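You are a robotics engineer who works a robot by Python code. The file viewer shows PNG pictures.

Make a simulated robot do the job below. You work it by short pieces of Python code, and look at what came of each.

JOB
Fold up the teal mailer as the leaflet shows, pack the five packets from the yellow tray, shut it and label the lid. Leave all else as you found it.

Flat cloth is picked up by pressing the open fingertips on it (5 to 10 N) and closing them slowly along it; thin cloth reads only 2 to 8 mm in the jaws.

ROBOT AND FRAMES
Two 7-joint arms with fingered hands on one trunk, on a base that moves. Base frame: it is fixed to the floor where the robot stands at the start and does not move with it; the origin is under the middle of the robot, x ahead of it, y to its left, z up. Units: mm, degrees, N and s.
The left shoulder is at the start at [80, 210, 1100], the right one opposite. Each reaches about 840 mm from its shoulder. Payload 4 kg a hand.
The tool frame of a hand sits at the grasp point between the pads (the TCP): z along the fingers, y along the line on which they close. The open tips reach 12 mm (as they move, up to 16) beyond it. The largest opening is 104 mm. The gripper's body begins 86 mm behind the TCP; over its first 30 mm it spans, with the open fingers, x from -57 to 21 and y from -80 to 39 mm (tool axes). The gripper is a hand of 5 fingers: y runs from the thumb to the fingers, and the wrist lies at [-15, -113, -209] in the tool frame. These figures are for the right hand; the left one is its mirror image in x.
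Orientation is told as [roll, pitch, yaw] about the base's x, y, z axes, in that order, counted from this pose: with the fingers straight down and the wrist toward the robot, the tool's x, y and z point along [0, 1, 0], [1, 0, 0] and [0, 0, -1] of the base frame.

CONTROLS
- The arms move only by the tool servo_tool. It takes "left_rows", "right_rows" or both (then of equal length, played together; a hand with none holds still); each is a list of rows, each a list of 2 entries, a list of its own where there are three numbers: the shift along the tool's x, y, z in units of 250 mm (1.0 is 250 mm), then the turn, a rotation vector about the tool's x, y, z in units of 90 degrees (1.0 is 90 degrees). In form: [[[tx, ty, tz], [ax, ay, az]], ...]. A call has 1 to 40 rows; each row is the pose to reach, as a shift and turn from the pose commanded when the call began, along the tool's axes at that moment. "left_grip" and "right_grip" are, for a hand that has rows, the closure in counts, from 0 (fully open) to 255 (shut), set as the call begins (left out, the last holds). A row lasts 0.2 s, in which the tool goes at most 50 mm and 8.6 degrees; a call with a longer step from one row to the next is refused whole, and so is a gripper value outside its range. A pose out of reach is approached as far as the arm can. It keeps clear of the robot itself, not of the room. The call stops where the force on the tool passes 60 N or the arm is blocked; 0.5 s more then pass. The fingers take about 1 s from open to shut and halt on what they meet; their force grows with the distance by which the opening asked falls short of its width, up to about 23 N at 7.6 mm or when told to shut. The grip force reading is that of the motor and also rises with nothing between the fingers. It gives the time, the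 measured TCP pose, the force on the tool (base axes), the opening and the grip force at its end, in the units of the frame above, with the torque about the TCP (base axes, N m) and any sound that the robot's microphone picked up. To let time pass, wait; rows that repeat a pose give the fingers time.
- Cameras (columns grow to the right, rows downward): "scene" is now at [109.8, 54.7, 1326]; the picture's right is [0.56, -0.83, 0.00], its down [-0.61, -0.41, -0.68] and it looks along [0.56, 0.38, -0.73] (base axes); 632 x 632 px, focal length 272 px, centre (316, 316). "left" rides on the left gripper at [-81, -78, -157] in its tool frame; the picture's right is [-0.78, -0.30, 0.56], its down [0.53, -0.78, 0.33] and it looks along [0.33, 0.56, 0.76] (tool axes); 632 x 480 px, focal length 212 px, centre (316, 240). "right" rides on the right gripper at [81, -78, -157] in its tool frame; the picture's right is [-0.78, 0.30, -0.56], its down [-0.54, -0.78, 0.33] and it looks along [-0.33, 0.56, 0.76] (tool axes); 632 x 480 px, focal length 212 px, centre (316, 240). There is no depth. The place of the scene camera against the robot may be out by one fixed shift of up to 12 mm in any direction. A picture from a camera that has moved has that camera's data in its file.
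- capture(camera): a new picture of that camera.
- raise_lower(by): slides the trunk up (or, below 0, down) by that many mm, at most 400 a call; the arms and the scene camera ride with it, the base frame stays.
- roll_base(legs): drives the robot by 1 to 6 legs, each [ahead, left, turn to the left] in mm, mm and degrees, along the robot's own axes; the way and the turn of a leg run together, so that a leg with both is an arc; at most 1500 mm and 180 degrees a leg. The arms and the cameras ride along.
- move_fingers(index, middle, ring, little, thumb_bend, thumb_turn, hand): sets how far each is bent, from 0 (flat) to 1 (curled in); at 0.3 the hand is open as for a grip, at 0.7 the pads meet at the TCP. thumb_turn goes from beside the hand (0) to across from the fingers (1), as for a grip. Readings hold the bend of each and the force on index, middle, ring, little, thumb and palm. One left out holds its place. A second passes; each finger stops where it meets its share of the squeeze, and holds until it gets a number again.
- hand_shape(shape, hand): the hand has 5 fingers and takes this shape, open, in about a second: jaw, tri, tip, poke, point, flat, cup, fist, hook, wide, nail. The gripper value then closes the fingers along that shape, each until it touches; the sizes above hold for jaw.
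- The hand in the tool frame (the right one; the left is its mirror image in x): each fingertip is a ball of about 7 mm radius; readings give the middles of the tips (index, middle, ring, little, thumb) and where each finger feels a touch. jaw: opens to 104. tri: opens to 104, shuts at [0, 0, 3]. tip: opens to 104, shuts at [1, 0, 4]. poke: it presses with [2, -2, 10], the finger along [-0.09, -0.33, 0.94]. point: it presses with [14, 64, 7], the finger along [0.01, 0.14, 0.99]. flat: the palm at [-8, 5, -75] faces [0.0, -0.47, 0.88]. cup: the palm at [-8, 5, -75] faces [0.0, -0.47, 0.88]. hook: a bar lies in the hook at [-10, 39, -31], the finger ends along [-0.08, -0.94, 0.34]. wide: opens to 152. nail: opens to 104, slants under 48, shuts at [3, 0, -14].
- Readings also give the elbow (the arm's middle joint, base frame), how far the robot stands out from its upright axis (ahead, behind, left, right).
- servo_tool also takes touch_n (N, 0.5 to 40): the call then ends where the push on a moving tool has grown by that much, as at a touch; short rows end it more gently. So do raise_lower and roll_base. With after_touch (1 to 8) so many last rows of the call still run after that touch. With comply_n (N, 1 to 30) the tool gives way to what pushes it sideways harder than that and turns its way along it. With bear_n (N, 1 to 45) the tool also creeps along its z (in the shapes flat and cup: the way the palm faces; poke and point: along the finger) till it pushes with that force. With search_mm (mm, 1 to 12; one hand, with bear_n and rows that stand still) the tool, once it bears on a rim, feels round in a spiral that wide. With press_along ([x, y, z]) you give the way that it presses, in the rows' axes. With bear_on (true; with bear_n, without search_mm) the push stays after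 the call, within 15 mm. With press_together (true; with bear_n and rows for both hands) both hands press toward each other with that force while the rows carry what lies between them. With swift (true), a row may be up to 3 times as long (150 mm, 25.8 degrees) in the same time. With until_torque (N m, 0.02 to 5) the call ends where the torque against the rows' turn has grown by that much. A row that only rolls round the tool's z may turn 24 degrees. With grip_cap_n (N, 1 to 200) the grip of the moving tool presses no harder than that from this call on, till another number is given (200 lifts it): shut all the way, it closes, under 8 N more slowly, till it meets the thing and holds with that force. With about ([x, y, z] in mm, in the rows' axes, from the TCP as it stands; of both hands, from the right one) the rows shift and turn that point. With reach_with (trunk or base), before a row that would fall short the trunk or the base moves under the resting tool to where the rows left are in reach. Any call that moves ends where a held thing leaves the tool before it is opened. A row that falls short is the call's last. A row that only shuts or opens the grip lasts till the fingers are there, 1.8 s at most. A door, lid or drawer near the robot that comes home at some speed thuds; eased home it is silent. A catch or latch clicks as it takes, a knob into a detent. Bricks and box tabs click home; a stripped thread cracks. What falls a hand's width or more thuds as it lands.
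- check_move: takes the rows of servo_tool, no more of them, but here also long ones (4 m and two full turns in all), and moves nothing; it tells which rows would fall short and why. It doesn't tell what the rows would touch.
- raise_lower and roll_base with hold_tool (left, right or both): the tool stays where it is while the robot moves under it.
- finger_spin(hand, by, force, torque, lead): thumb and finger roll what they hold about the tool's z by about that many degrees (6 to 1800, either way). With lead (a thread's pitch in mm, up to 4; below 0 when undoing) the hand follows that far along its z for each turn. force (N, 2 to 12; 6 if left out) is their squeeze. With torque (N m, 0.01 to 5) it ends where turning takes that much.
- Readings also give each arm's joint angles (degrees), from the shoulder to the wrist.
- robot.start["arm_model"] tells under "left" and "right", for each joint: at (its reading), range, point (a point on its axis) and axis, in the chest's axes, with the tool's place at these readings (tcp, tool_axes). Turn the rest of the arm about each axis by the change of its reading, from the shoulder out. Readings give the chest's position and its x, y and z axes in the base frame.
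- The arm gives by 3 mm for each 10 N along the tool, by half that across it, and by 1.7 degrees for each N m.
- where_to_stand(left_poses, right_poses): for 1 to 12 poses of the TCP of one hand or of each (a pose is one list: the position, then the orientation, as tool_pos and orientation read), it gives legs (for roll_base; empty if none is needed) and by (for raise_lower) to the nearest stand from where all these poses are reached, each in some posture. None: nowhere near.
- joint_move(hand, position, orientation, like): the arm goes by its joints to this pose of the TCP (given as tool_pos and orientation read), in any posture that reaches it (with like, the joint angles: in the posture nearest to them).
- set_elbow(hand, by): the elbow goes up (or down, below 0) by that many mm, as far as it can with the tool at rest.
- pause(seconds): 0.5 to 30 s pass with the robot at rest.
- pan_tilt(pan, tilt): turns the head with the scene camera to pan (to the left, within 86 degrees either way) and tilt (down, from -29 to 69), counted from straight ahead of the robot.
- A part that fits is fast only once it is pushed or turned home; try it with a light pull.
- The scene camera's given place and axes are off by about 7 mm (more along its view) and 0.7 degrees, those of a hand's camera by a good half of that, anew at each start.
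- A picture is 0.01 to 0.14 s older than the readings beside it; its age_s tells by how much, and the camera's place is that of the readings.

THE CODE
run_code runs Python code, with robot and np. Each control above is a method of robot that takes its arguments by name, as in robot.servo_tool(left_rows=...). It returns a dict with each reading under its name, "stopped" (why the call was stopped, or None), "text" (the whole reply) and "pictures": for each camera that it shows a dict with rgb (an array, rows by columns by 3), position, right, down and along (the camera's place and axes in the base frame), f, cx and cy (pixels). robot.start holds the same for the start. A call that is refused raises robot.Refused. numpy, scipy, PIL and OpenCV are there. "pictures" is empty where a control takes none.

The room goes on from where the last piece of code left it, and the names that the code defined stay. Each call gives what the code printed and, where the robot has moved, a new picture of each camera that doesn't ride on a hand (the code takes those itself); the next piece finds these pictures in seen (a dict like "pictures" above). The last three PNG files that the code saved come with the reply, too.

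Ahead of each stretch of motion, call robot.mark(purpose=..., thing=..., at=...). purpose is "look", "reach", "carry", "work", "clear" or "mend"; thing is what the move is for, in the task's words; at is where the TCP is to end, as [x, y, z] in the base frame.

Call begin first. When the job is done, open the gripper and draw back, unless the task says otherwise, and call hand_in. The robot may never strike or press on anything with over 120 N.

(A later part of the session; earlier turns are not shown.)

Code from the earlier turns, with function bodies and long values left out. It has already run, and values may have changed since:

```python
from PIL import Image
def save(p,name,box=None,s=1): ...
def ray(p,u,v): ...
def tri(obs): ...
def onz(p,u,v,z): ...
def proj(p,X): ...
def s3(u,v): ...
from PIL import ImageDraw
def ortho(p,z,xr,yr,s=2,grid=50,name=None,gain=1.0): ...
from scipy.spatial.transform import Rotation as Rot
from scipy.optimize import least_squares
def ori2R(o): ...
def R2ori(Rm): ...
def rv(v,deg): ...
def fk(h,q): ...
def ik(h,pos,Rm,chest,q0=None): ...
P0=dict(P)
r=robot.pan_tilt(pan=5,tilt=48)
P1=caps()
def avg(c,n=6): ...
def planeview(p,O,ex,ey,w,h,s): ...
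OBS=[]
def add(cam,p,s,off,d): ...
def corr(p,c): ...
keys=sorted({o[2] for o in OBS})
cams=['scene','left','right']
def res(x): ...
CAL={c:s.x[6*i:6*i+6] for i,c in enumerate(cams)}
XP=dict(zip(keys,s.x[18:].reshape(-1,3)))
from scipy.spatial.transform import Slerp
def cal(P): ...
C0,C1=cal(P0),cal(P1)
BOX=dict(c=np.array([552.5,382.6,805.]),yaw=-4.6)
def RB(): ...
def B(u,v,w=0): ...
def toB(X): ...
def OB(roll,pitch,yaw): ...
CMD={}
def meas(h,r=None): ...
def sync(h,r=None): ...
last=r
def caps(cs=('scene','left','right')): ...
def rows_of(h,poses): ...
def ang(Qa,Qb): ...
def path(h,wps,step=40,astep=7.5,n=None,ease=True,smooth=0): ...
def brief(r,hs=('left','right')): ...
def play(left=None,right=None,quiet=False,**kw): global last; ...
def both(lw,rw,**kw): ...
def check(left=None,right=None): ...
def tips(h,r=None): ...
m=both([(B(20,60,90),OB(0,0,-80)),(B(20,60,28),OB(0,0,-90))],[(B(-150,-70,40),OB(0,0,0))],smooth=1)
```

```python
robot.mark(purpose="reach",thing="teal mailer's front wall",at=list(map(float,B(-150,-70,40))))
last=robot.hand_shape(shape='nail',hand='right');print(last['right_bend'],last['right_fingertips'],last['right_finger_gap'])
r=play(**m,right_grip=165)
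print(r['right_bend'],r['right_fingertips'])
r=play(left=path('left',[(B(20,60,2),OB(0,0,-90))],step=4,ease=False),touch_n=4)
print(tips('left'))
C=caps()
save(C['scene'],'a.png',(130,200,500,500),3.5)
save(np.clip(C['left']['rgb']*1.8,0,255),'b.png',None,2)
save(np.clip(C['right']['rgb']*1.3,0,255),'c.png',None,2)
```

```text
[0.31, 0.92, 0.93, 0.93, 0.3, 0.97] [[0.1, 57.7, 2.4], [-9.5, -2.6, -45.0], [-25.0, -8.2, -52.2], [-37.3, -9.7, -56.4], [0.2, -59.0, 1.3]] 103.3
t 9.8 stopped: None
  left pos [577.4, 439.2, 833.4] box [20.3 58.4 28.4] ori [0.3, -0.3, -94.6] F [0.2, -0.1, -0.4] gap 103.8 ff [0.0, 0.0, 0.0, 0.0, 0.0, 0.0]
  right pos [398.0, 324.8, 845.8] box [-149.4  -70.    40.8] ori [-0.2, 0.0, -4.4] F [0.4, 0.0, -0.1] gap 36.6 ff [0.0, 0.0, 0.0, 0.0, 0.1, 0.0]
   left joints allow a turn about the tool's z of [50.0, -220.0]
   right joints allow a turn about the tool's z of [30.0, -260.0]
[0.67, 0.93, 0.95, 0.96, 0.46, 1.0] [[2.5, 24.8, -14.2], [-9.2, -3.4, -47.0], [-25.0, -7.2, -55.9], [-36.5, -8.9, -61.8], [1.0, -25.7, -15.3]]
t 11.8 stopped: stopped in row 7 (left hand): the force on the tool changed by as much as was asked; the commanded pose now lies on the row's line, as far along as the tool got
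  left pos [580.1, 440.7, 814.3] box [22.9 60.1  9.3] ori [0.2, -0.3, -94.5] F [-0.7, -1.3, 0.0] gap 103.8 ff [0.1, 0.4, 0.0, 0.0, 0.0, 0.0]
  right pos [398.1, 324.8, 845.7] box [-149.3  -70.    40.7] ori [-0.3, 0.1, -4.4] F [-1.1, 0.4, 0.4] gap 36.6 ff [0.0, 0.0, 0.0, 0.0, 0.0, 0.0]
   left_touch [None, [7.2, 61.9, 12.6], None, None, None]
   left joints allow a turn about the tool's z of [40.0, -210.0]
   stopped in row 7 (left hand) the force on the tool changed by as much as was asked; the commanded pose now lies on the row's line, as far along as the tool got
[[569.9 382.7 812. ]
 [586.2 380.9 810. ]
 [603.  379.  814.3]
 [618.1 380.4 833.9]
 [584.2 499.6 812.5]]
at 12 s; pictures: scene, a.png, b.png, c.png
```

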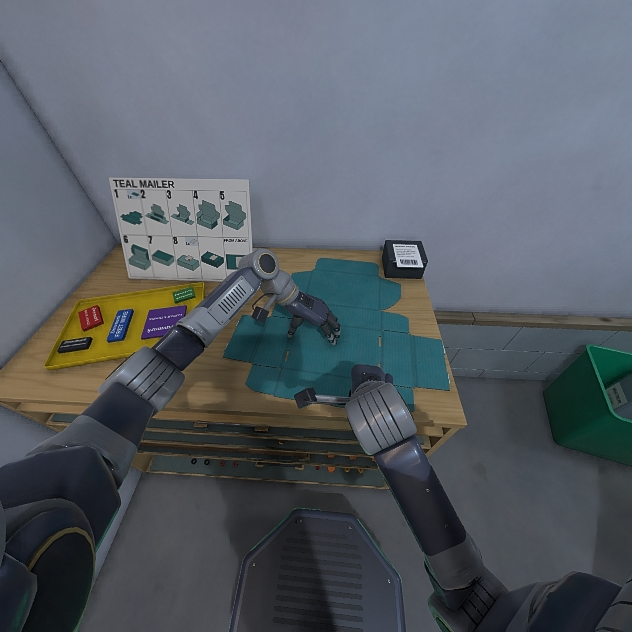

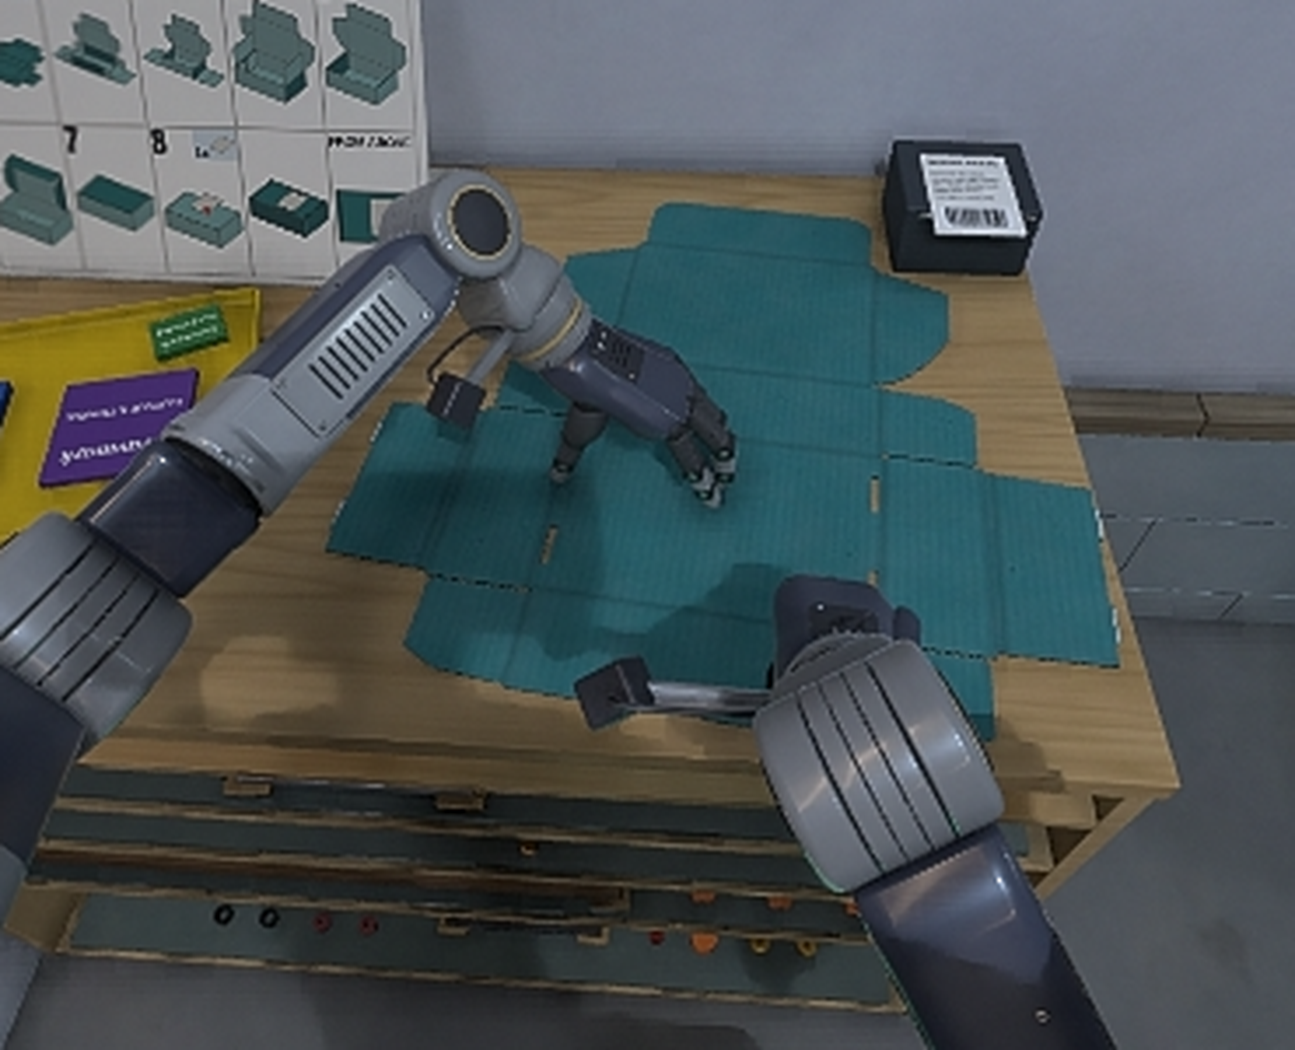

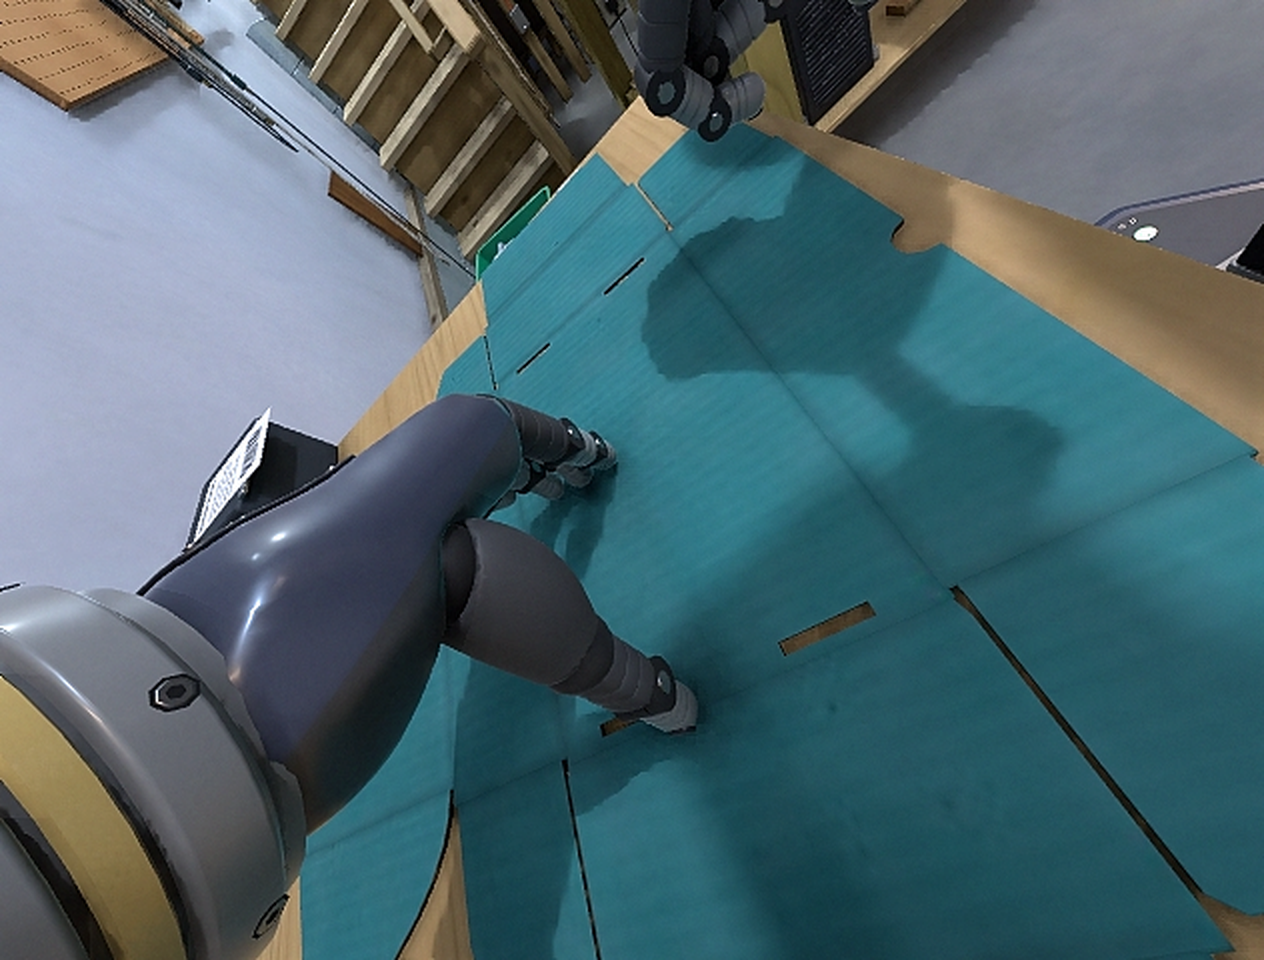

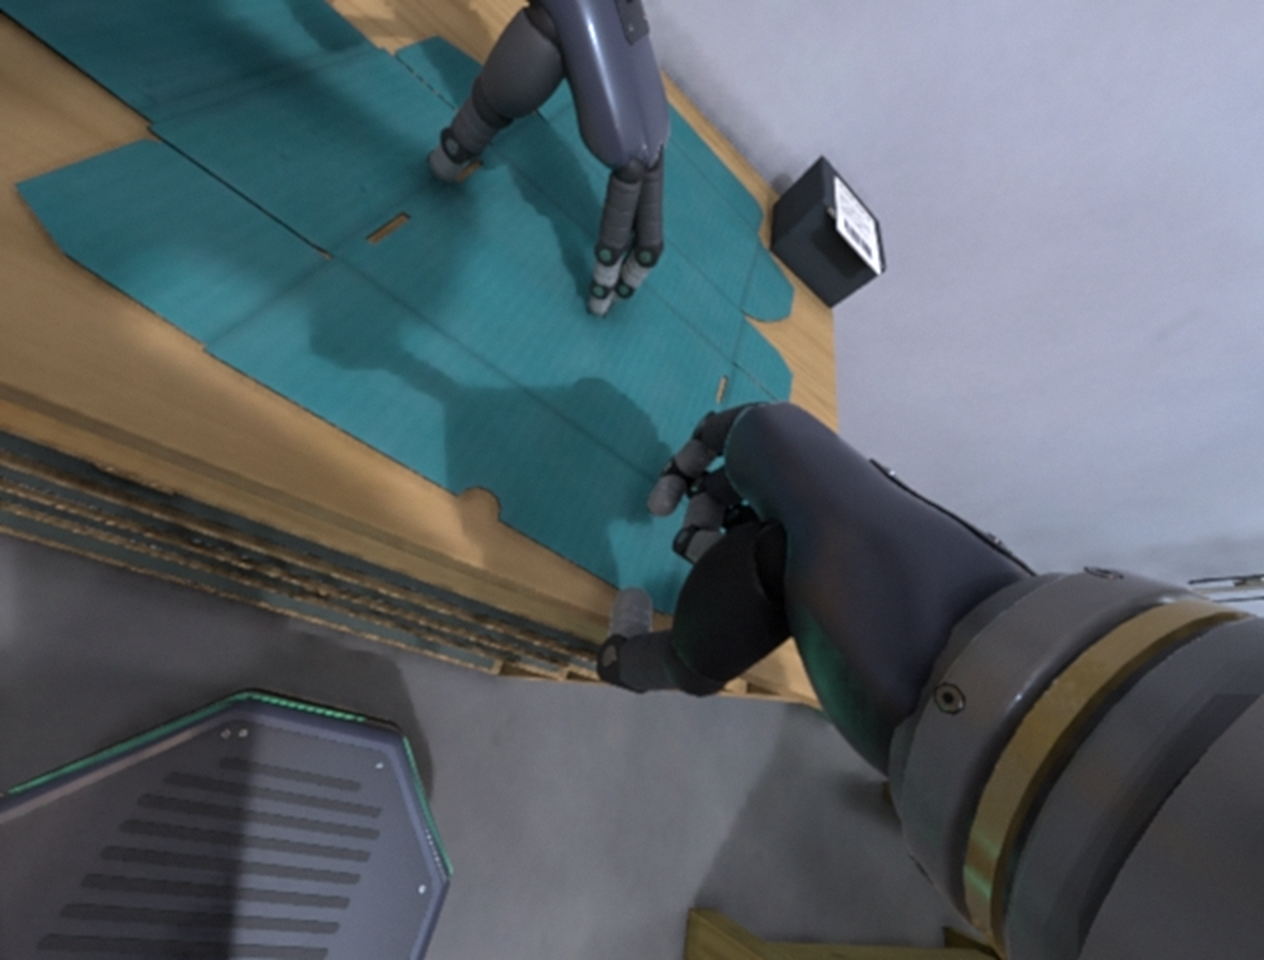

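```python
def capsraw(cs=('scene','left','right'),n=4): return {c:avg(c,n) for c in cs}
P2=capsraw()
def gam(p,g=0.6): return 255*(np.clip(np.asarray(p['rgb'],float),0,255)/255)**g
save(gam(P2['left']),'a.png',(305,0,445,85),10)
save(gam(P2['right']),'b.png',(285,195,405,355),7)
save(gam(P2['left']),'c.png',(290,300,380,390),10)
print(proj(corr(P2['left'],CAL['left']),tips('right')),proj(corr(P2['right'],CAL['right']),tips('right')),proj(corr(P2['right'],CAL['right']),tips('left')),proj(corr(P2['left'],CAL['left']),tips('left')))
```

```text
[[377.   46.7]
 [388.6 -40.2]
 [378.5 -63.4]
 [370.2 -77.5]
 [434.1 -12.1]] [[332.6 248.7]
 [360.2 272.6]
 [382.2 284.2]
 [398.3 291.8]
 [319.4 298.3]] [[300.4 151.9]
 [303.8 146.8]
 [309.4 138.9]
 [318.4 122.8]
 [224.6  84.7]] [[304.4 225.7]
 [293.8 234.6]
 [279.7 241.3]
 [256.8 244.8]
 [341.7 346.7]]
at 12 s; pictures: a.png, b.png, c.png
```

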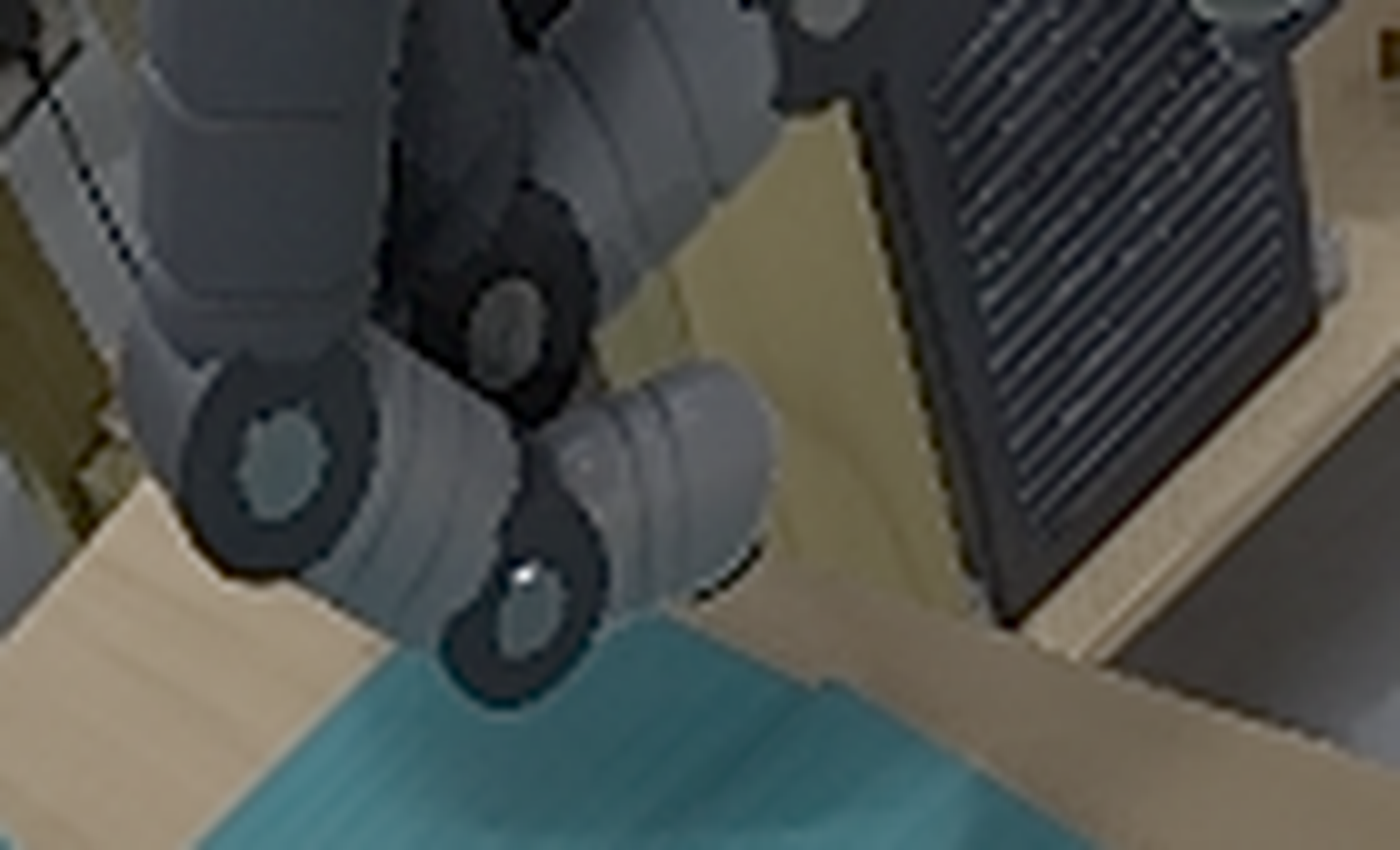

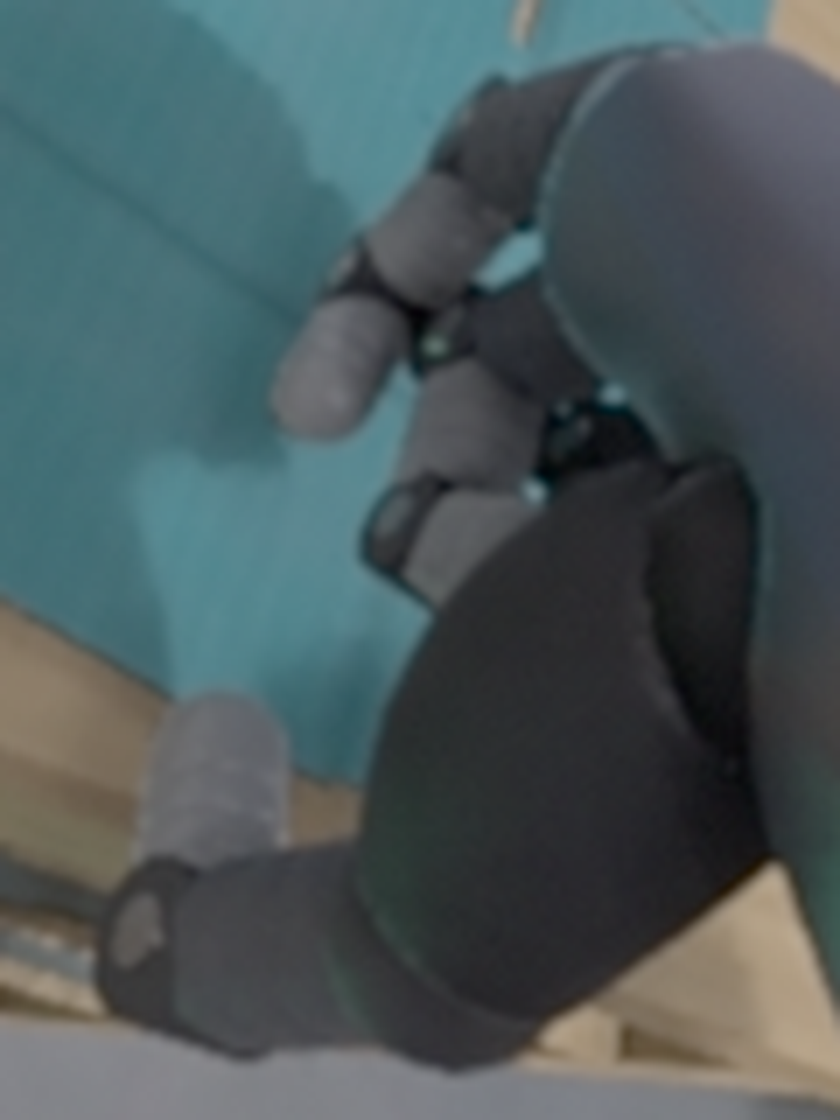

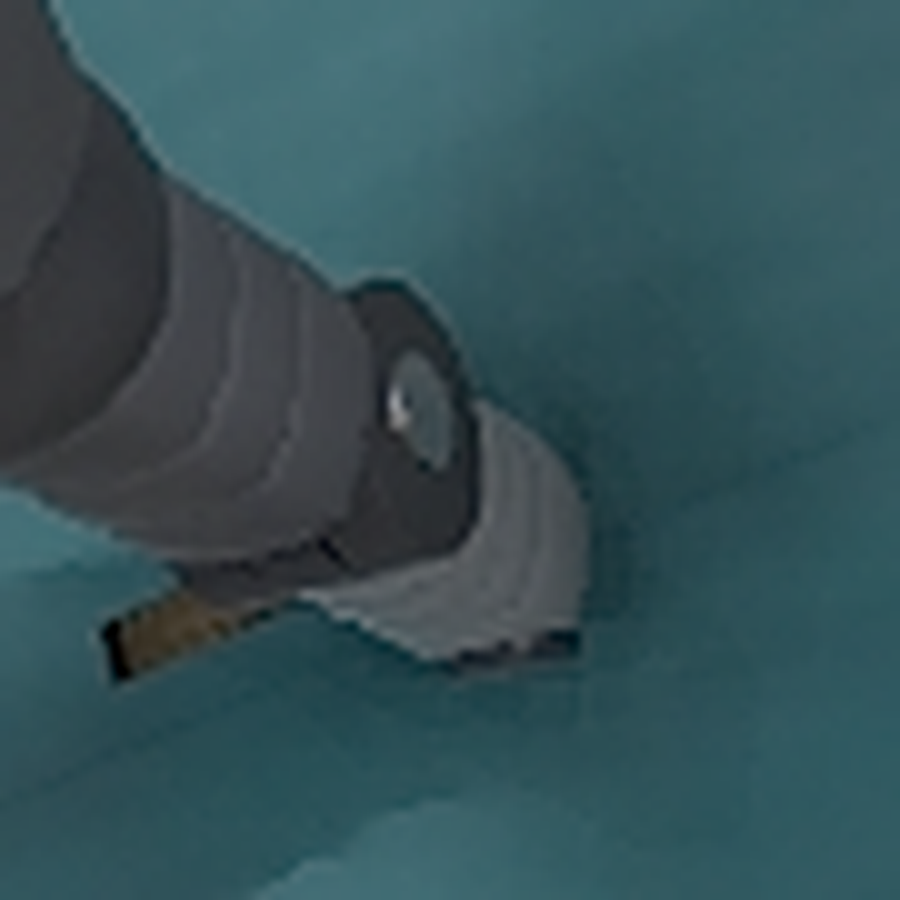

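```python
from scipy.ndimage import map_coordinates
ZT=800.;TH=2.
dims0=dict(uf=154.,ve=195.,vi=279.,ui0=76.5,ui1=72.5,vw=180.,vt=108.,ut=378.,vs=118.,us=42.)
DK=list(dims0)
def segs(D):
    out=[]
    for sg in(1,-1):
        def a(p,q,n): out.append((np.array([p[0],sg*p[1]],float),np.array([q[0],sg*q[1]],float),np.array([n[0],sg*n[1]],float)))
        a((-D['uf'],20),(-D['uf'],112),(-1,0))
        a((-92,D['ve']),(-128,D['ve']),(0,1));a((92,D['ve']),(128,D['ve']),(0,1))
        a((-22,D['vi']),(22,D['vi']),(0,1));a((60,D['vi']),(68,D['vi']),(0,1));a((-60,D['vi']),(-68,D['vi']),(0,1))
        a((D['ui0'],212),(D['ui1'],274),(1,0));a((-D['ui0'],212),(-D['ui1'],274),(-1,0))
        a((245,D['vw']),(282,D['vw']),(0,1));a((322,D['vt']),(352,D['vt']),(0,1));a((D['ut'],0),(D['ut'],85),(1,0))
    return out
def samples(D):
    pts=[];ns=[]
    for p,q,n in segs(D):
        k=3 if np.linalg.norm(np.round((q-p)/20))<1 else 7
        for t in np.linspace(0,1,k): pts.append(p+(q-p)*t);ns.append(n)
    return np.array(pts),np.array(ns)
def toW(pose,uv,z):
    c,s_=np.cos(np.radians(pose[2])),np.sin(np.radians(pose[2]))
    return np.c_[pose[0]+c*uv[:,0]-s_*uv[:,1],pose[1]+s_*uv[:,0]+c*uv[:,1],np.broadcast_to(z,len(uv))]
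IMS=[(c,Pk[c]) for Pk in(P0,P1,P2) for c in cams]
def findedges(pose,D,CALx,rng):
    pts,ns=samples(D);E=[]
    for ii,(c,p) in enumerate(IMS):
        q=corr(p,CALx[c]);im=np.asarray(p['rgb'],float)
        X=toW(pose,pts,ZT+TH);Nw=toW([0,0,pose[2]],ns,0)
        facing=((q['position']-X)*Nw).sum(1)>0
        for j in range(len(pts)):
            x=X[j].copy();x[2]=ZT if facing[j] else ZT+TH
            if (x-q['position'])@q['along']<30: continue
            u0=proj(q,x);tg=proj(q,x+np.cross([0,0,1],Nw[j]))-u0;tg/=np.linalg.norm(tg);nn=np.array([-tg[1],tg[0]])
            if nn@(proj(q,x+Nw[j])-u0)<0: nn=-nn
            if not(8<u0[0]<im.shape[1]-8 and 8<u0[1]<im.shape[0]-8): continue
            ts=np.arange(-rng,rng+.01,.25)
            pr=np.mean([np.stack([map_coordinates(im[...,k],[u0[1]+ts*nn[1]+o*tg[1]-.5,u0[0]+ts*nn[0]+o*tg[0]-.5],order=1) for k in range(3)],1) for o in(-1,0,1)],0)
            ch=(pr[:,0]-pr[:,2])/(pr.sum(1)+1)
            if ch[:3].mean()<-.13 and ch[-3:].mean()>.1:
                red=pr[:,0];mid=(red[:3].mean()+red[-3:].mean())/2
                k=np.where((red[:-1]<mid)&(red[1:]>=mid))[0]
                if len(k)==1:
                    k=k[0];t=ts[k]+.25*(mid-red[k])/(red[k+1]-red[k]);E.append((ii,j,x[2],*(u0+t*nn),*nn))
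    return np.array(E)
add('left',P2['left'],2,(0,0),dict(SNL=(827,629),SNR=(624,276),SFR=(533,358),AR=(598,153),TFR=(639,98),LBL1=(270,407),))
OBS.pop()
add('right',P2['right'],2,(0,0),dict(SNL=(389,228),SFR=(722,389)))
add('scene',P2['scene'],3.5,(130,200),dict(SNL=(549,545),SFR=(875,494),TFR=(1179,787),AL=(328,550),AR=(1119,666)))
TIPO=[('left',P2['left'],tips('right')[0],(305+700/10,445/10)),('right',P2['right'],tips('right')[0],(285+320/7,195+390/7)),('right',P2['right'],tips('right')[4],(285+217/7,195+760/7)),('left',P2['left'],tips('left')[4],(290+495/10,300+560/10))]
pose=np.array([555,383,-4.6]);D=dict(dims0);CALx={c:CAL[c].copy() for c in cams}
X=np.array([XP[k] for k in keys])
onblank=['AL','AR','BL','BR','EFR','WL','WR'];slots=dict(SNL=(-1,1),SFL=(1,1),SNR=(-1,-1),SFR=(1,-1))
def unpack(x): return {c:x[6*i:6*i+6] for i,c in enumerate(cams)},x[18:21],dict(zip(DK,x[21:21+len(DK)])),x[21+len(DK):].reshape(-1,3)
def res2(x,E):
    Cc,pose,D,X=unpack(x);out=[]
    for cam,p,k,u,v in OBS: out+=list((proj(corr(p,Cc[cam]),X[keys.index(k)])-[u,v])/(0.4 if k in slots else 0.8))
    for k in onblank: out.append((X[keys.index(k)][2]-801.5)/.5)
    for k in('TFR','TFL'): out.append((X[keys.index(k)][2]-800)/.5)
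    for k,(a,b) in slots.items(): out+=list((X[keys.index(k)]-toW(pose,np.array([[a*D['us'],b*D['vs']]]),801)[0])/.2)
    for cam,p,Xt,uv in TIPO: out+=list((proj(corr(p,Cc[cam]),Xt)-uv)/1.5)
    out+=list(Cc['scene'][:3]/.5)+list(Cc['scene'][3:]/7)
    for c in cams[1:]: out+=list(Cc[c][:3]/.4)+list(Cc[c][3:]/3)
    out+=[(D[k]-dims0[k])/10 for k in DK]
    if E is not None:
        pts,_=samples(D)
        for ii,(c,p) in enumerate(IMS):
            e=E[E[:,0]==ii]
            if len(e): out+=list(((proj(corr(p,Cc[c]),toW(pose,pts[e[:,1].astype(int)],e[:,2]))-e[:,3:5])*e[:,5:7]).sum(1)/.6)
    return np.array(out)
x=np.r_[np.concatenate([CALx[c] for c in cams]),pose,[D[k] for k in DK],X.ravel()]
x=least_squares(res2,x,args=(None,),loss='soft_l1').x
for rng in(5,4):
    CALx,pose,D,X=unpack(x);E=findedges(pose,D,CALx,rng)
    s=least_squares(res2,x,args=(E,),loss='soft_l1');x=s.x
    print(len(E),np.sqrt(np.mean(s.fun[-len(E):]**2))*.6)
CALx,pose,D,X=unpack(x)
for c in cams: print(c,np.array2string(CALx[c],precision=2))
print(pose,{k:round(float(v),1) for k,v in D.items()})
XP=dict(zip(keys,X))
for k in keys: print(k,XP[k])
for cam,p,Xt,uv in TIPO: print(proj(corr(p,CALx[cam]),Xt)-uv)
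Eo=s.fun[-len(E):]*.6
for ii in range(9): print(IMS[ii][0],(E[:,0]==ii).sum(),np.round(Eo[E[:,0]==ii].mean(),2),np.round(Eo[E[:,0]==ii].std(),2))
```

```text
676 0.34891843368921943
719 0.3337594204897822
scene [-0.63 -0.81  0.62  9.81 -9.17 -3.02]
left [ 0.02  0.39  0.48  3.99 -0.98  7.19]
right [-0.32 -0.48  0.1   1.33 -1.18 -3.73]
[557.1 379.4  -4.7] {'uf': 153.9, 've': 195.0, 'vi': 278.2, 'ui0': 76.0, 'ui1': 73.6, 'vw': 177.7, 'vt': 107.3, 'ut': 375.7, 'vs': 116.8, 'us': 42.0}
AL [508.1 661.5 801.5]
AR [462.  108.5 801.4]
BL [652.9 649.9 801.6]
BR [605.7  96.6 801.7]
EFR [406.1 196.9 801.5]
LBL1 [817.1 129.4 874.6]
LBL2 [815.4 205.3 874. ]
LBR [792.8 648.2 802.5]
LTL [ 931.2 1071.8 1065.7]
LTR [ 941.2  650.7 1065.1]
SFL [608.5 492.3 801.1]
SFR [589.4 259.5 801.3]
SNL [524.8 499.2 801.1]
SNR [505.7 266.5 801.3]
TFL [ 357.4 1206.3  800. ]
TFR [387.3  88.7 799.5]
WL [848.8 533.1 801.6]
WR [819.4 179.6 801.5]
[-1.3  0.9]
[ 0.  -0.8]
[ 0.6 -2.2]
[-2.1 -0.5]
scene 103 0.22 0.46
left 91 0.0 0.2
right 62 -0.02 0.22
scene 101 0.0 0.25
left 65 -0.16 0.13
right 101 0.08 0.28
scene 96 -0.02 0.27
left 38 0.13 0.29
right 62 -0.0 0.56
at 12 s; pictures: none, as the robot has not moved
```

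```python
CAL=CALx
BOX=dict(c=np.array([557.1,379.4,800.]),yaw=-4.7)
# 3D model of the mailer (box frame), angles in degrees
G=dict(b=79.,a=124.,hf=75.,hb=77.,ld=152.,tk=68.,ae=121.,el=74.,aw=112.,ww=66.,ho=75.,sp=7.,hi=72.)
def hinge(p,ax,deg):
    M=np.eye(4);Rm=rv(ax,deg);M[:3,:3]=Rm;M[:3,3]=np.array(p)-Rm@np.array(p,float);return M
def model(A):
    g=lambda k:A.get(k,0.);b,a=G['b'],G['a'];w=1.;out={}
    def put(n,M,pts): out[n]=(np.c_[np.array(pts,float),np.full(len(pts),w),np.ones(len(pts))]@M.T)[:,:3];TM[n]=M
    I=np.eye(4);put('base',I,[(-b,-a),(b,-a),(b,a),(-b,a)])
    F=hinge((-b,0,w),(0,1,0),g('F'));put('F',F,[(-b,-121),(-b-75,-121),(-b-75,-10),(-b-66,0),(-b-75,10),(-b-75,121),(-b,121)])
    K=hinge((b,0,w),(0,-1,0),g('K'));ul=b+G['hb'];put('K',K,[(b,-121),(ul,-121),(ul,121),(b,121)])
    Lm=K@hinge((ul,0,w),(0,-1,0),g('L'));ut=ul+G['ld'];put('L',Lm,[(ul,-112),(ut,-112),(ut,112),(ul,112)])
    T=Lm@hinge((ut,0,w),(0,-1,0),g('T'));put('T',T,[(ut,-107.5),(ut+53,-107.5),(ut+64,-103),(ut+68,-92),(ut+68,92),(ut+64,103),(ut+53,107.5),(ut,107.5)])
    for sg,n in((1,'l'),(-1,'r')):
        m=lambda pts:[(u,sg*v) for u,v in pts];ax=(sg,0,0)
        put('EF'+n,F@hinge((0,sg*121,w),ax,g('EF'+n)),m([(-b-2,121),(-b-2,195),(-b-55,195),(-b-68,171),(-b-73,121)]))
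        put('EK'+n,K@hinge((0,sg*121,w),ax,g('EK'+n)),m([(b+2,121),(b+2,195),(b+57,195),(b+70,171),(b+75,121)]))
        put('W'+n,Lm@hinge((0,sg*112,w),ax,g('W'+n)),m([(ul+2,112),(ul+8,131),(ul+22,147),(ul+45,164),(ul+72,178),(ul+125,178),(ul+146,112)]))
        O=hinge((0,sg*a,w),ax,g('O'+n));put('O'+n,O,m([(-b,a),(-b,199),(b,199),(b,a)]))
        Sp=O@hinge((0,sg*199,w),ax,g('S'+n));put('S'+n,Sp,m([(-76,199),(-76,206),(76,206),(76,199)]))
        put('I'+n,Sp@hinge((0,sg*206,w),ax,g('I'+n)),m([(-76,206),(-73.5,278),(-55,278),(-55,281),(-29,281),(-29,278),(29,278),(29,281),(55,281),(55,278),(73.5,278),(76,206)]))
        for su in(1,-1): put('slot'+n+str(su),I,m([(su*26,114.3),(su*58,114.3),(su*58,119.3),(su*26,119.3)]))
    return out
TM={}
def overlay(p,A,name,box=None,s=2,g=0.7,only=None,pts=None):
    im=Image.fromarray(gam(p,g).astype(np.uint8));box=box or(0,0,im.width,im.height)
    im=im.crop(box);im=im.resize((int(im.width*s),int(im.height*s)),Image.LANCZOS);d=ImageDraw.Draw(im,'RGBA')
    if A is not None:
      for n,Pn in model(A).items():
        if only and n not in only: continue
        Xw=BOX['c']+Pn@RB().T
        for a_,b_ in zip(Xw,np.roll(Xw,-1,0)):
            if min((a_-p['position'])@p['along'],(b_-p['position'])@p['along'])<15: continue
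            uv=(proj(p,np.array([a_,b_]))-box[:2])*s;d.line([tuple(uv[0]),tuple(uv[1])],fill=(255,60,60,170),width=1)
    for X in (pts if pts is not None else []):
        if (X-p['position'])@p['along']<15: continue
        u,v=(proj(p,X)-box[:2])*s;d.ellipse([u-3,v-3,u+3,v+3],outline=(255,255,0,255))
    im.save(name)
def at(pt_box,Q,off): return (B(*pt_box)-Q@np.array(off,float),Q)
robot.mark(purpose="work",thing="hold the mailer's base down",at=list(map(float,CMD['left'][0])))
r=play(left=[CMD['left']]*4,bear_n=6,bear_on=True)
thR=np.array(last['right_fingertips'][4]);Q=OB(0,-6,0)
robot.mark(purpose="reach",thing="teal mailer's front wall",at=list(map(float,at((-166,-45,7),Q,thR)[0])))
r=play(right=path('right',[at((-166,-45,16),Q,thR)],step=20),quiet=True)
r=play(right=path('right',[at((-166,-45,3),Q,thR)],step=2.5,ease=False),touch_n=2.5)
print(toB(tips('right')),r['right_bend'])
C=caps()
overlay(C['left'],{},'a.png',(300,0,560,170),5,pts=tips('right'))
overlay(C['right'],{},'b.png',(200,190,420,380),5,pts=tips('right'))
```

```text
t 12.9 stopped: None
  left pos [579.8, 439.9, 813.4] box [17.7 62.2 13.4] ori [0.2, -0.6, -94.5] F [-0.3, 1.4, 5.9] gap 103.5 ff [0.0, 5.7, 0.0, 0.0, 0.0, 0.0]
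  right pos [397.9, 324.9, 845.7] box [-154.2  -67.4   45.7] ori [-0.3, 0.1, -4.4] F [-0.3, 0.5, -0.3] gap 36.6 ff [0.1, 0.0, 0.1, 0.0, 0.1, 0.1]
   left_mean force [-0.31, 0.6, 4.15]
   left_still pressing with 6
   left_touch [None, [8.7, 62.1, 11.5], None, None, None]
   right_mean force [-0.22, -0.07, 0.16]
   left joints allow a turn about the tool's z of [40.0, -210.0]
t 16.4 stopped: stopped in row 6 (right hand): the force on the tool changed by as much as was asked; the commanded pose now lies on the row's line, as far along as the tool got
  left pos [579.9, 439.9, 813.8] box [17.8 62.2 13.8] ori [0.3, -0.7, -94.4] F [-0.3, 1.5, 6.1] gap 104.0 ff [0.0, 5.9, 0.0, 0.1, 0.0, 0.0]
  right pos [414.1, 345.7, 795.6] box [-139.8  -45.3   -4.4] ori [-0.2, -5.9, -4.5] F [1.2, -0.5, 2.1] gap 36.8 ff [0.0, 0.0, 0.0, 0.0, 1.7, 0.0]
   left_still pressing with 6
   left_touch [None, [9.1, 61.7, 12.1], None, None, None]
   right_touch [None, None, None, None, [-2.4, -27.9, -7.0]]
   right joints allow a turn about the tool's z of [180.0, -260.0]
   stopped in row 6 (right hand) the force on the tool changed by as much as was asked; the commanded pose now lies on the row's line, as far along as the tool got
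[[-116.6  -42.7   12.3]
 [-147.9  -54.4   42. ]
 [-152.6  -70.2   50.6]
 [-154.8  -81.6   56.3]
 [-166.9  -44.3    8.2]] [0.67, 0.93, 0.95, 0.96, 0.46, 1.0]
at 16 s; pictures: scene, a.png, b.png
```

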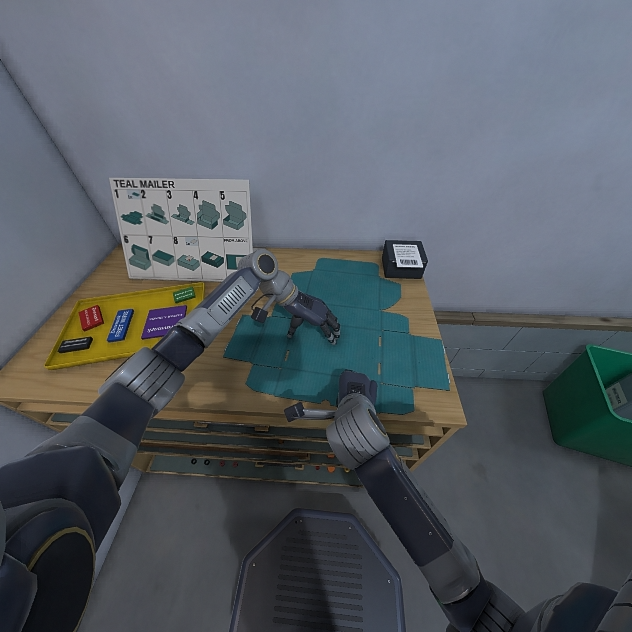

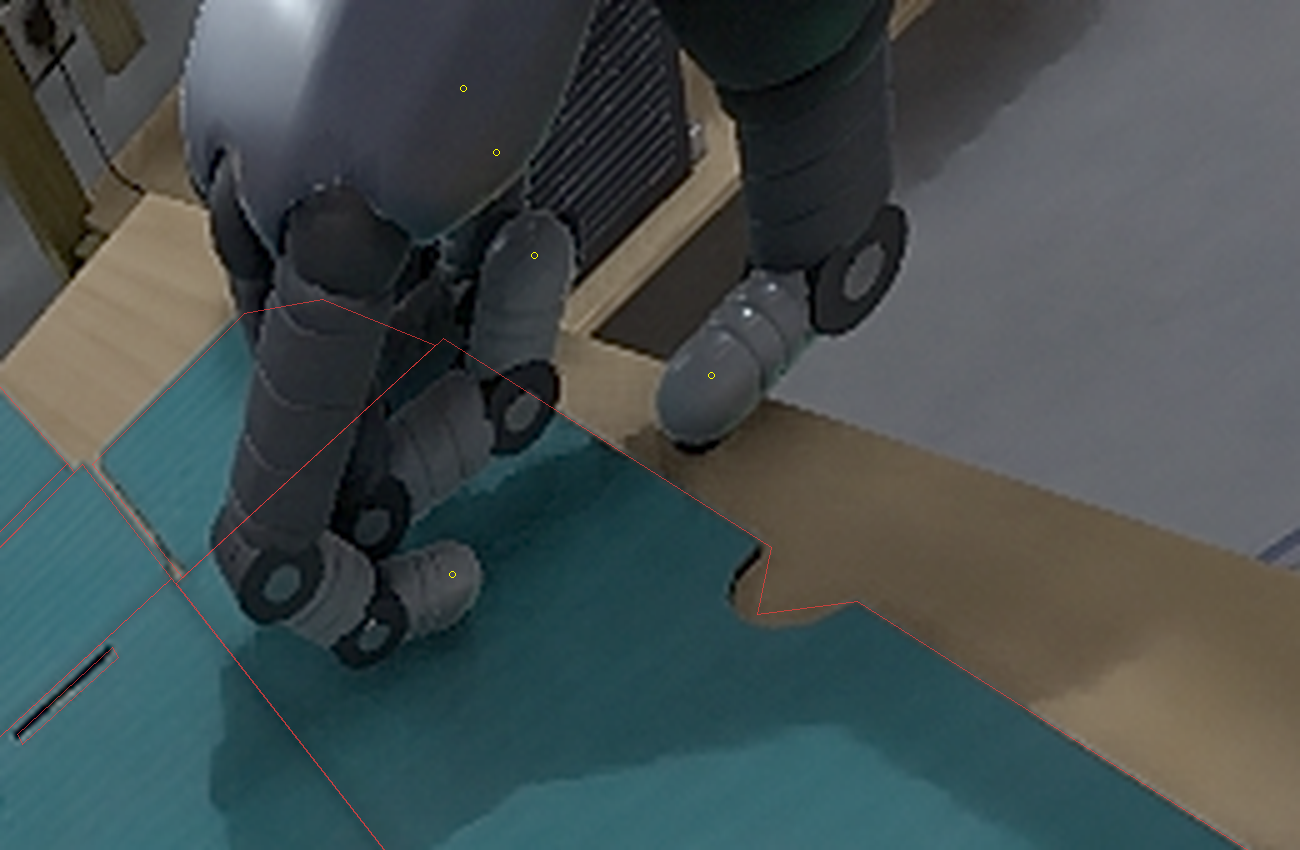

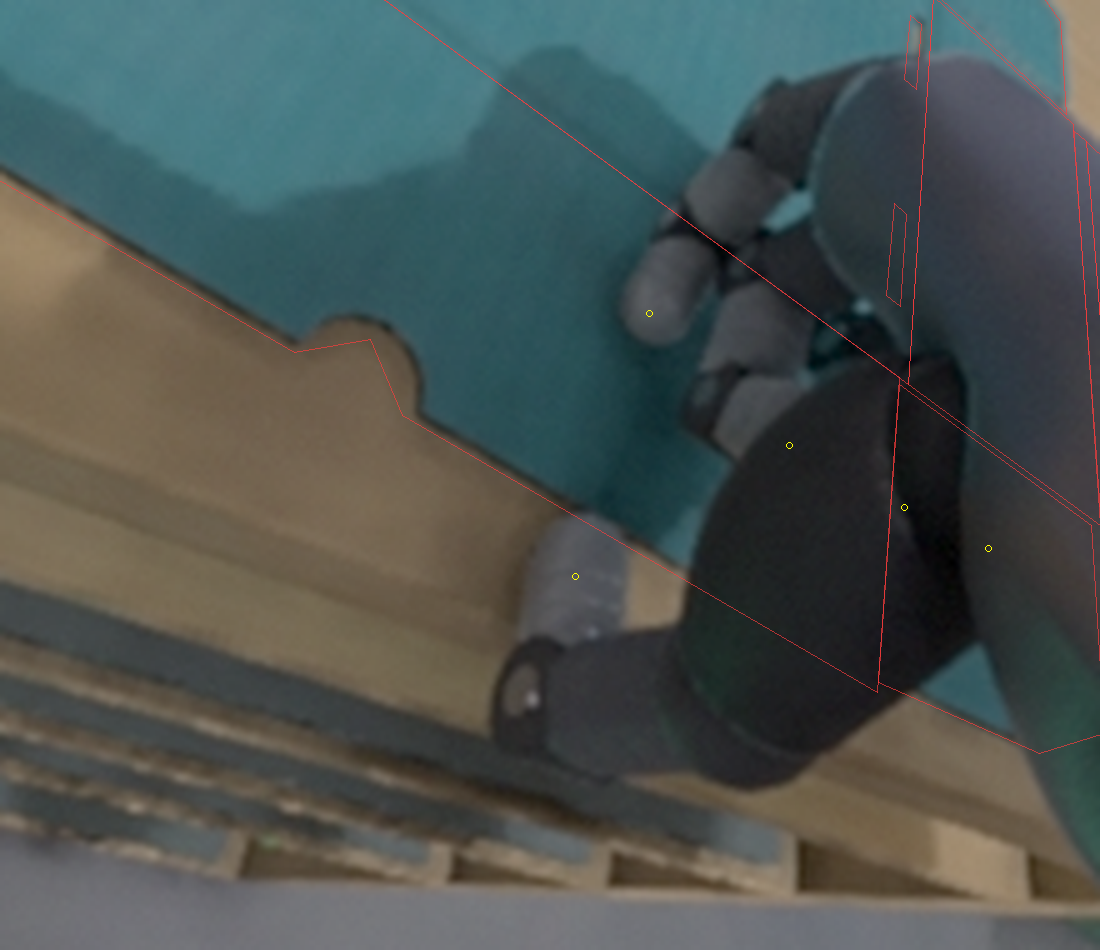

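```python
robot.mark(purpose="work",thing="fold the front wall up",at=list(map(float,B(-30,-45,55))))
def rel(h,du,dv,dw,Q=None): return (CMD[h][0]+RB()@np.array([du,dv,dw],float),CMD[h][1] if Q is None else Q)
r=play(right=path('right',[rel('right',9,0,-0.3)],step=2.5,ease=False))
print(toB(tips('right')),r['right_bend'],r['right_fingertips'][4])
C=caps(('left','right'))
overlay(C['left'],{},'a.png',(390,30,490,130),10,pts=tips('right'))
overlay(C['right'],{},'b.png',(200,190,420,380),5,pts=tips('right'))
```

```text
t 17.6 stopped: None
  left pos [579.3, 439.7, 813.4] box [17.2 61.9 13.4] ori [0.3, -0.8, -94.6] F [0.0, 0.0, 6.0] gap 103.5 ff [0.0, 6.4, 0.0, 0.1, 0.2, 0.0]
  right pos [421.5, 344.6, 795.6] box [-132.3  -45.8   -4.4] ori [-0.3, -5.7, -4.4] F [-3.0, 1.1, 2.3] gap 36.4 ff [0.0, 0.0, 0.0, 0.1, 4.2, 0.0]
   left_still pressing with 6
   left_touch [None, [7.5, 62.6, 10.9], None, None, None]
   right_touch [None, None, None, None, [-2.3, -23.7, -6.7]]
   right joints allow a turn about the tool's z of [170.0, -260.0]
[[-109.   -43.1   12.2]
 [-140.3  -54.8   42.1]
 [-144.9  -70.6   50.6]
 [-147.1  -82.    56.4]
 [-161.2  -44.     7.7]] [0.67, 0.93, 0.95, 0.96, 0.45, 1.0] [1.9, -27.6, -14.9]
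at 18 s; pictures: scene, a.png, b.png
```

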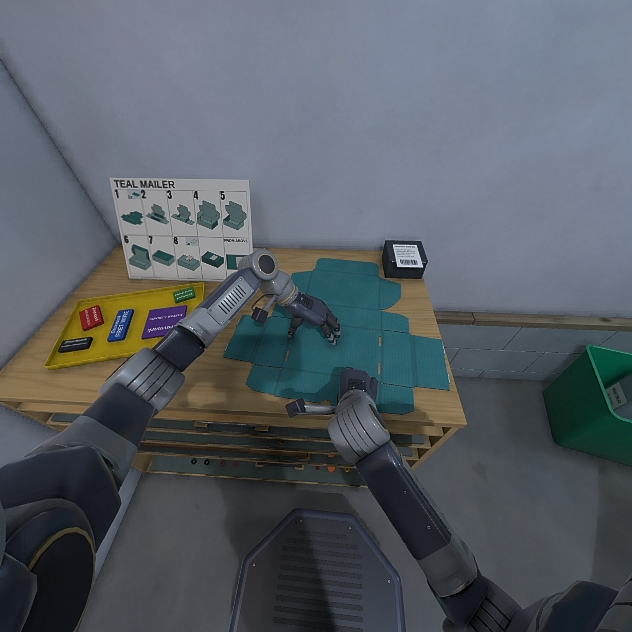

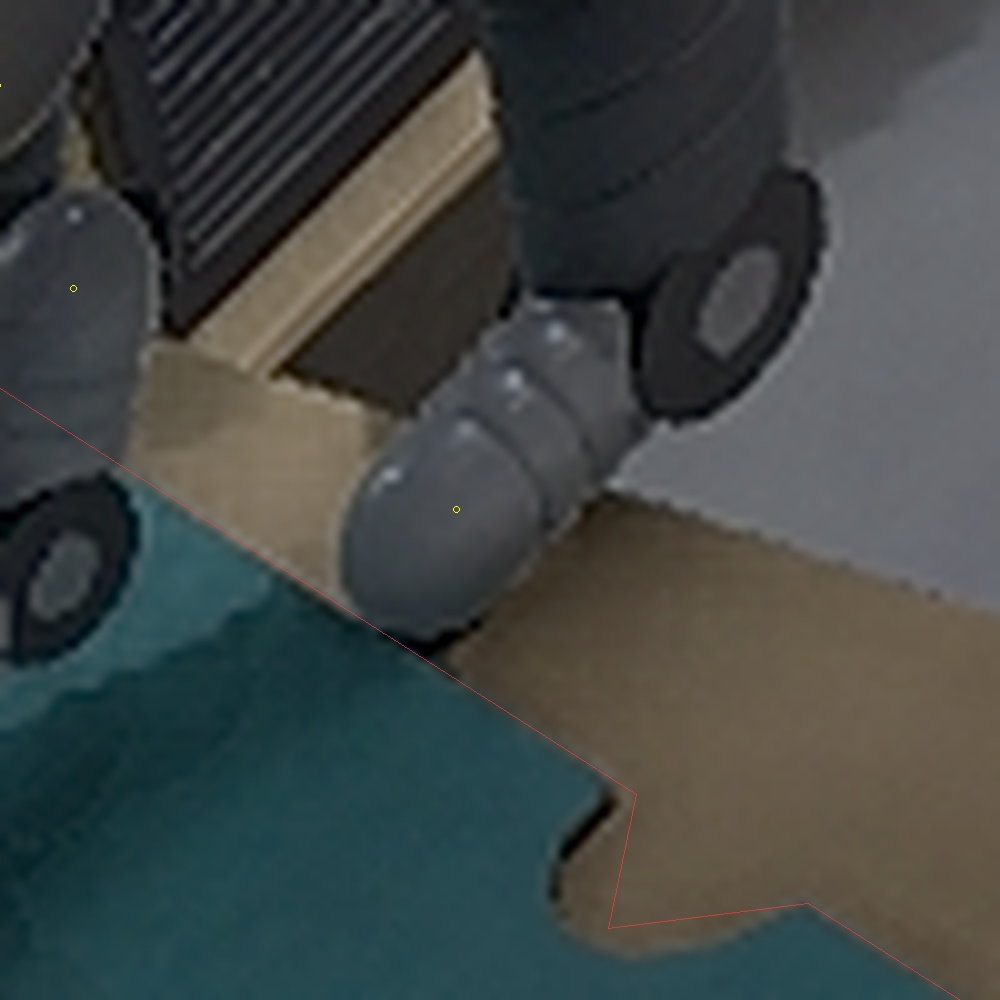

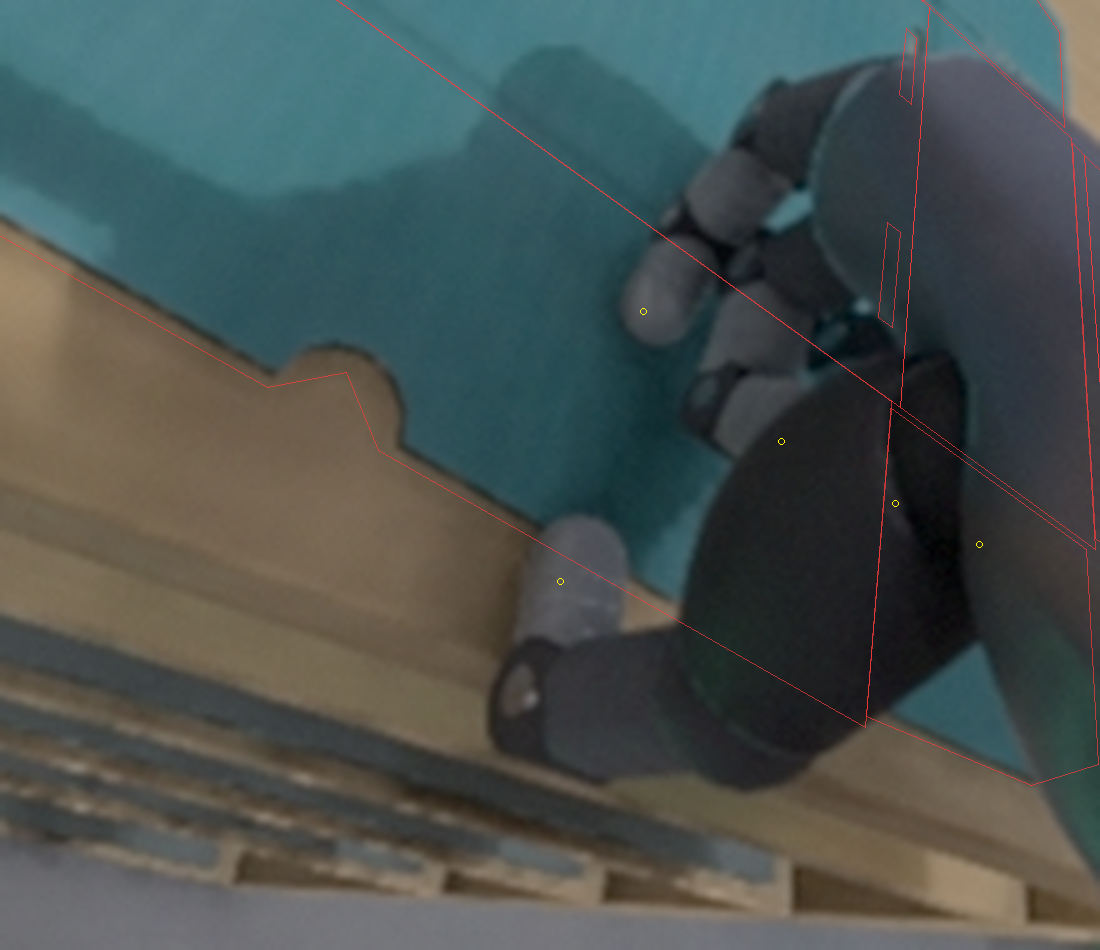

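```python
p0,Q=CMD['right']
ps=[(p0+RB()@np.array([2+75*(1-np.cos(np.radians(t))),0,75*np.sin(np.radians(t))]),Q) for t in (0,1.5,4,8,13,19,25)]
r=play(right=ps)
print(toB(tips('right')),r['right_bend'],r['right_fingertips'][4])
C=caps(('left','right'))
overlay(C['left'],{'F':25},'a.png',(300,0,632,330),3.5,pts=tips('right'))
overlay(C['right'],{'F':25},'b.png',(0,100,420,400),3,pts=tips('right'))
```

```text
t 19.8 stopped: None
  left pos [579.3, 439.6, 813.1] box [17.2 61.8 13.1] ori [0.5, -0.8, -94.2] F [2.0, 0.2, 5.5] gap 104.2 ff [0.1, 5.4, 0.0, 0.0, 0.1, 0.0]
  right pos [431.4, 343.3, 826.4] box [-122.3  -46.3   26.4] ori [-0.1, -5.7, -4.5] F [0.6, 0.4, -0.3] gap 36.9 ff [0.1, 0.0, 0.0, 0.0, 0.0, 0.0]
   left_still pressing with 6
   left_touch [None, [8.4, 63.2, 11.4], None, None, None]
   right joints allow a turn about the tool's z of [50.0, -260.0]
[[ -99.1  -43.7   43. ]
 [-130.3  -55.4   72.8]
 [-135.   -71.2   81.4]
 [-137.2  -82.7   87.1]
 [-149.8  -43.9   39.3]] [0.67, 0.93, 0.95, 0.96, 0.46, 1.0] [2.4, -26.1, -15.6]
at 20 s; pictures: scene, a.png, b.png
```

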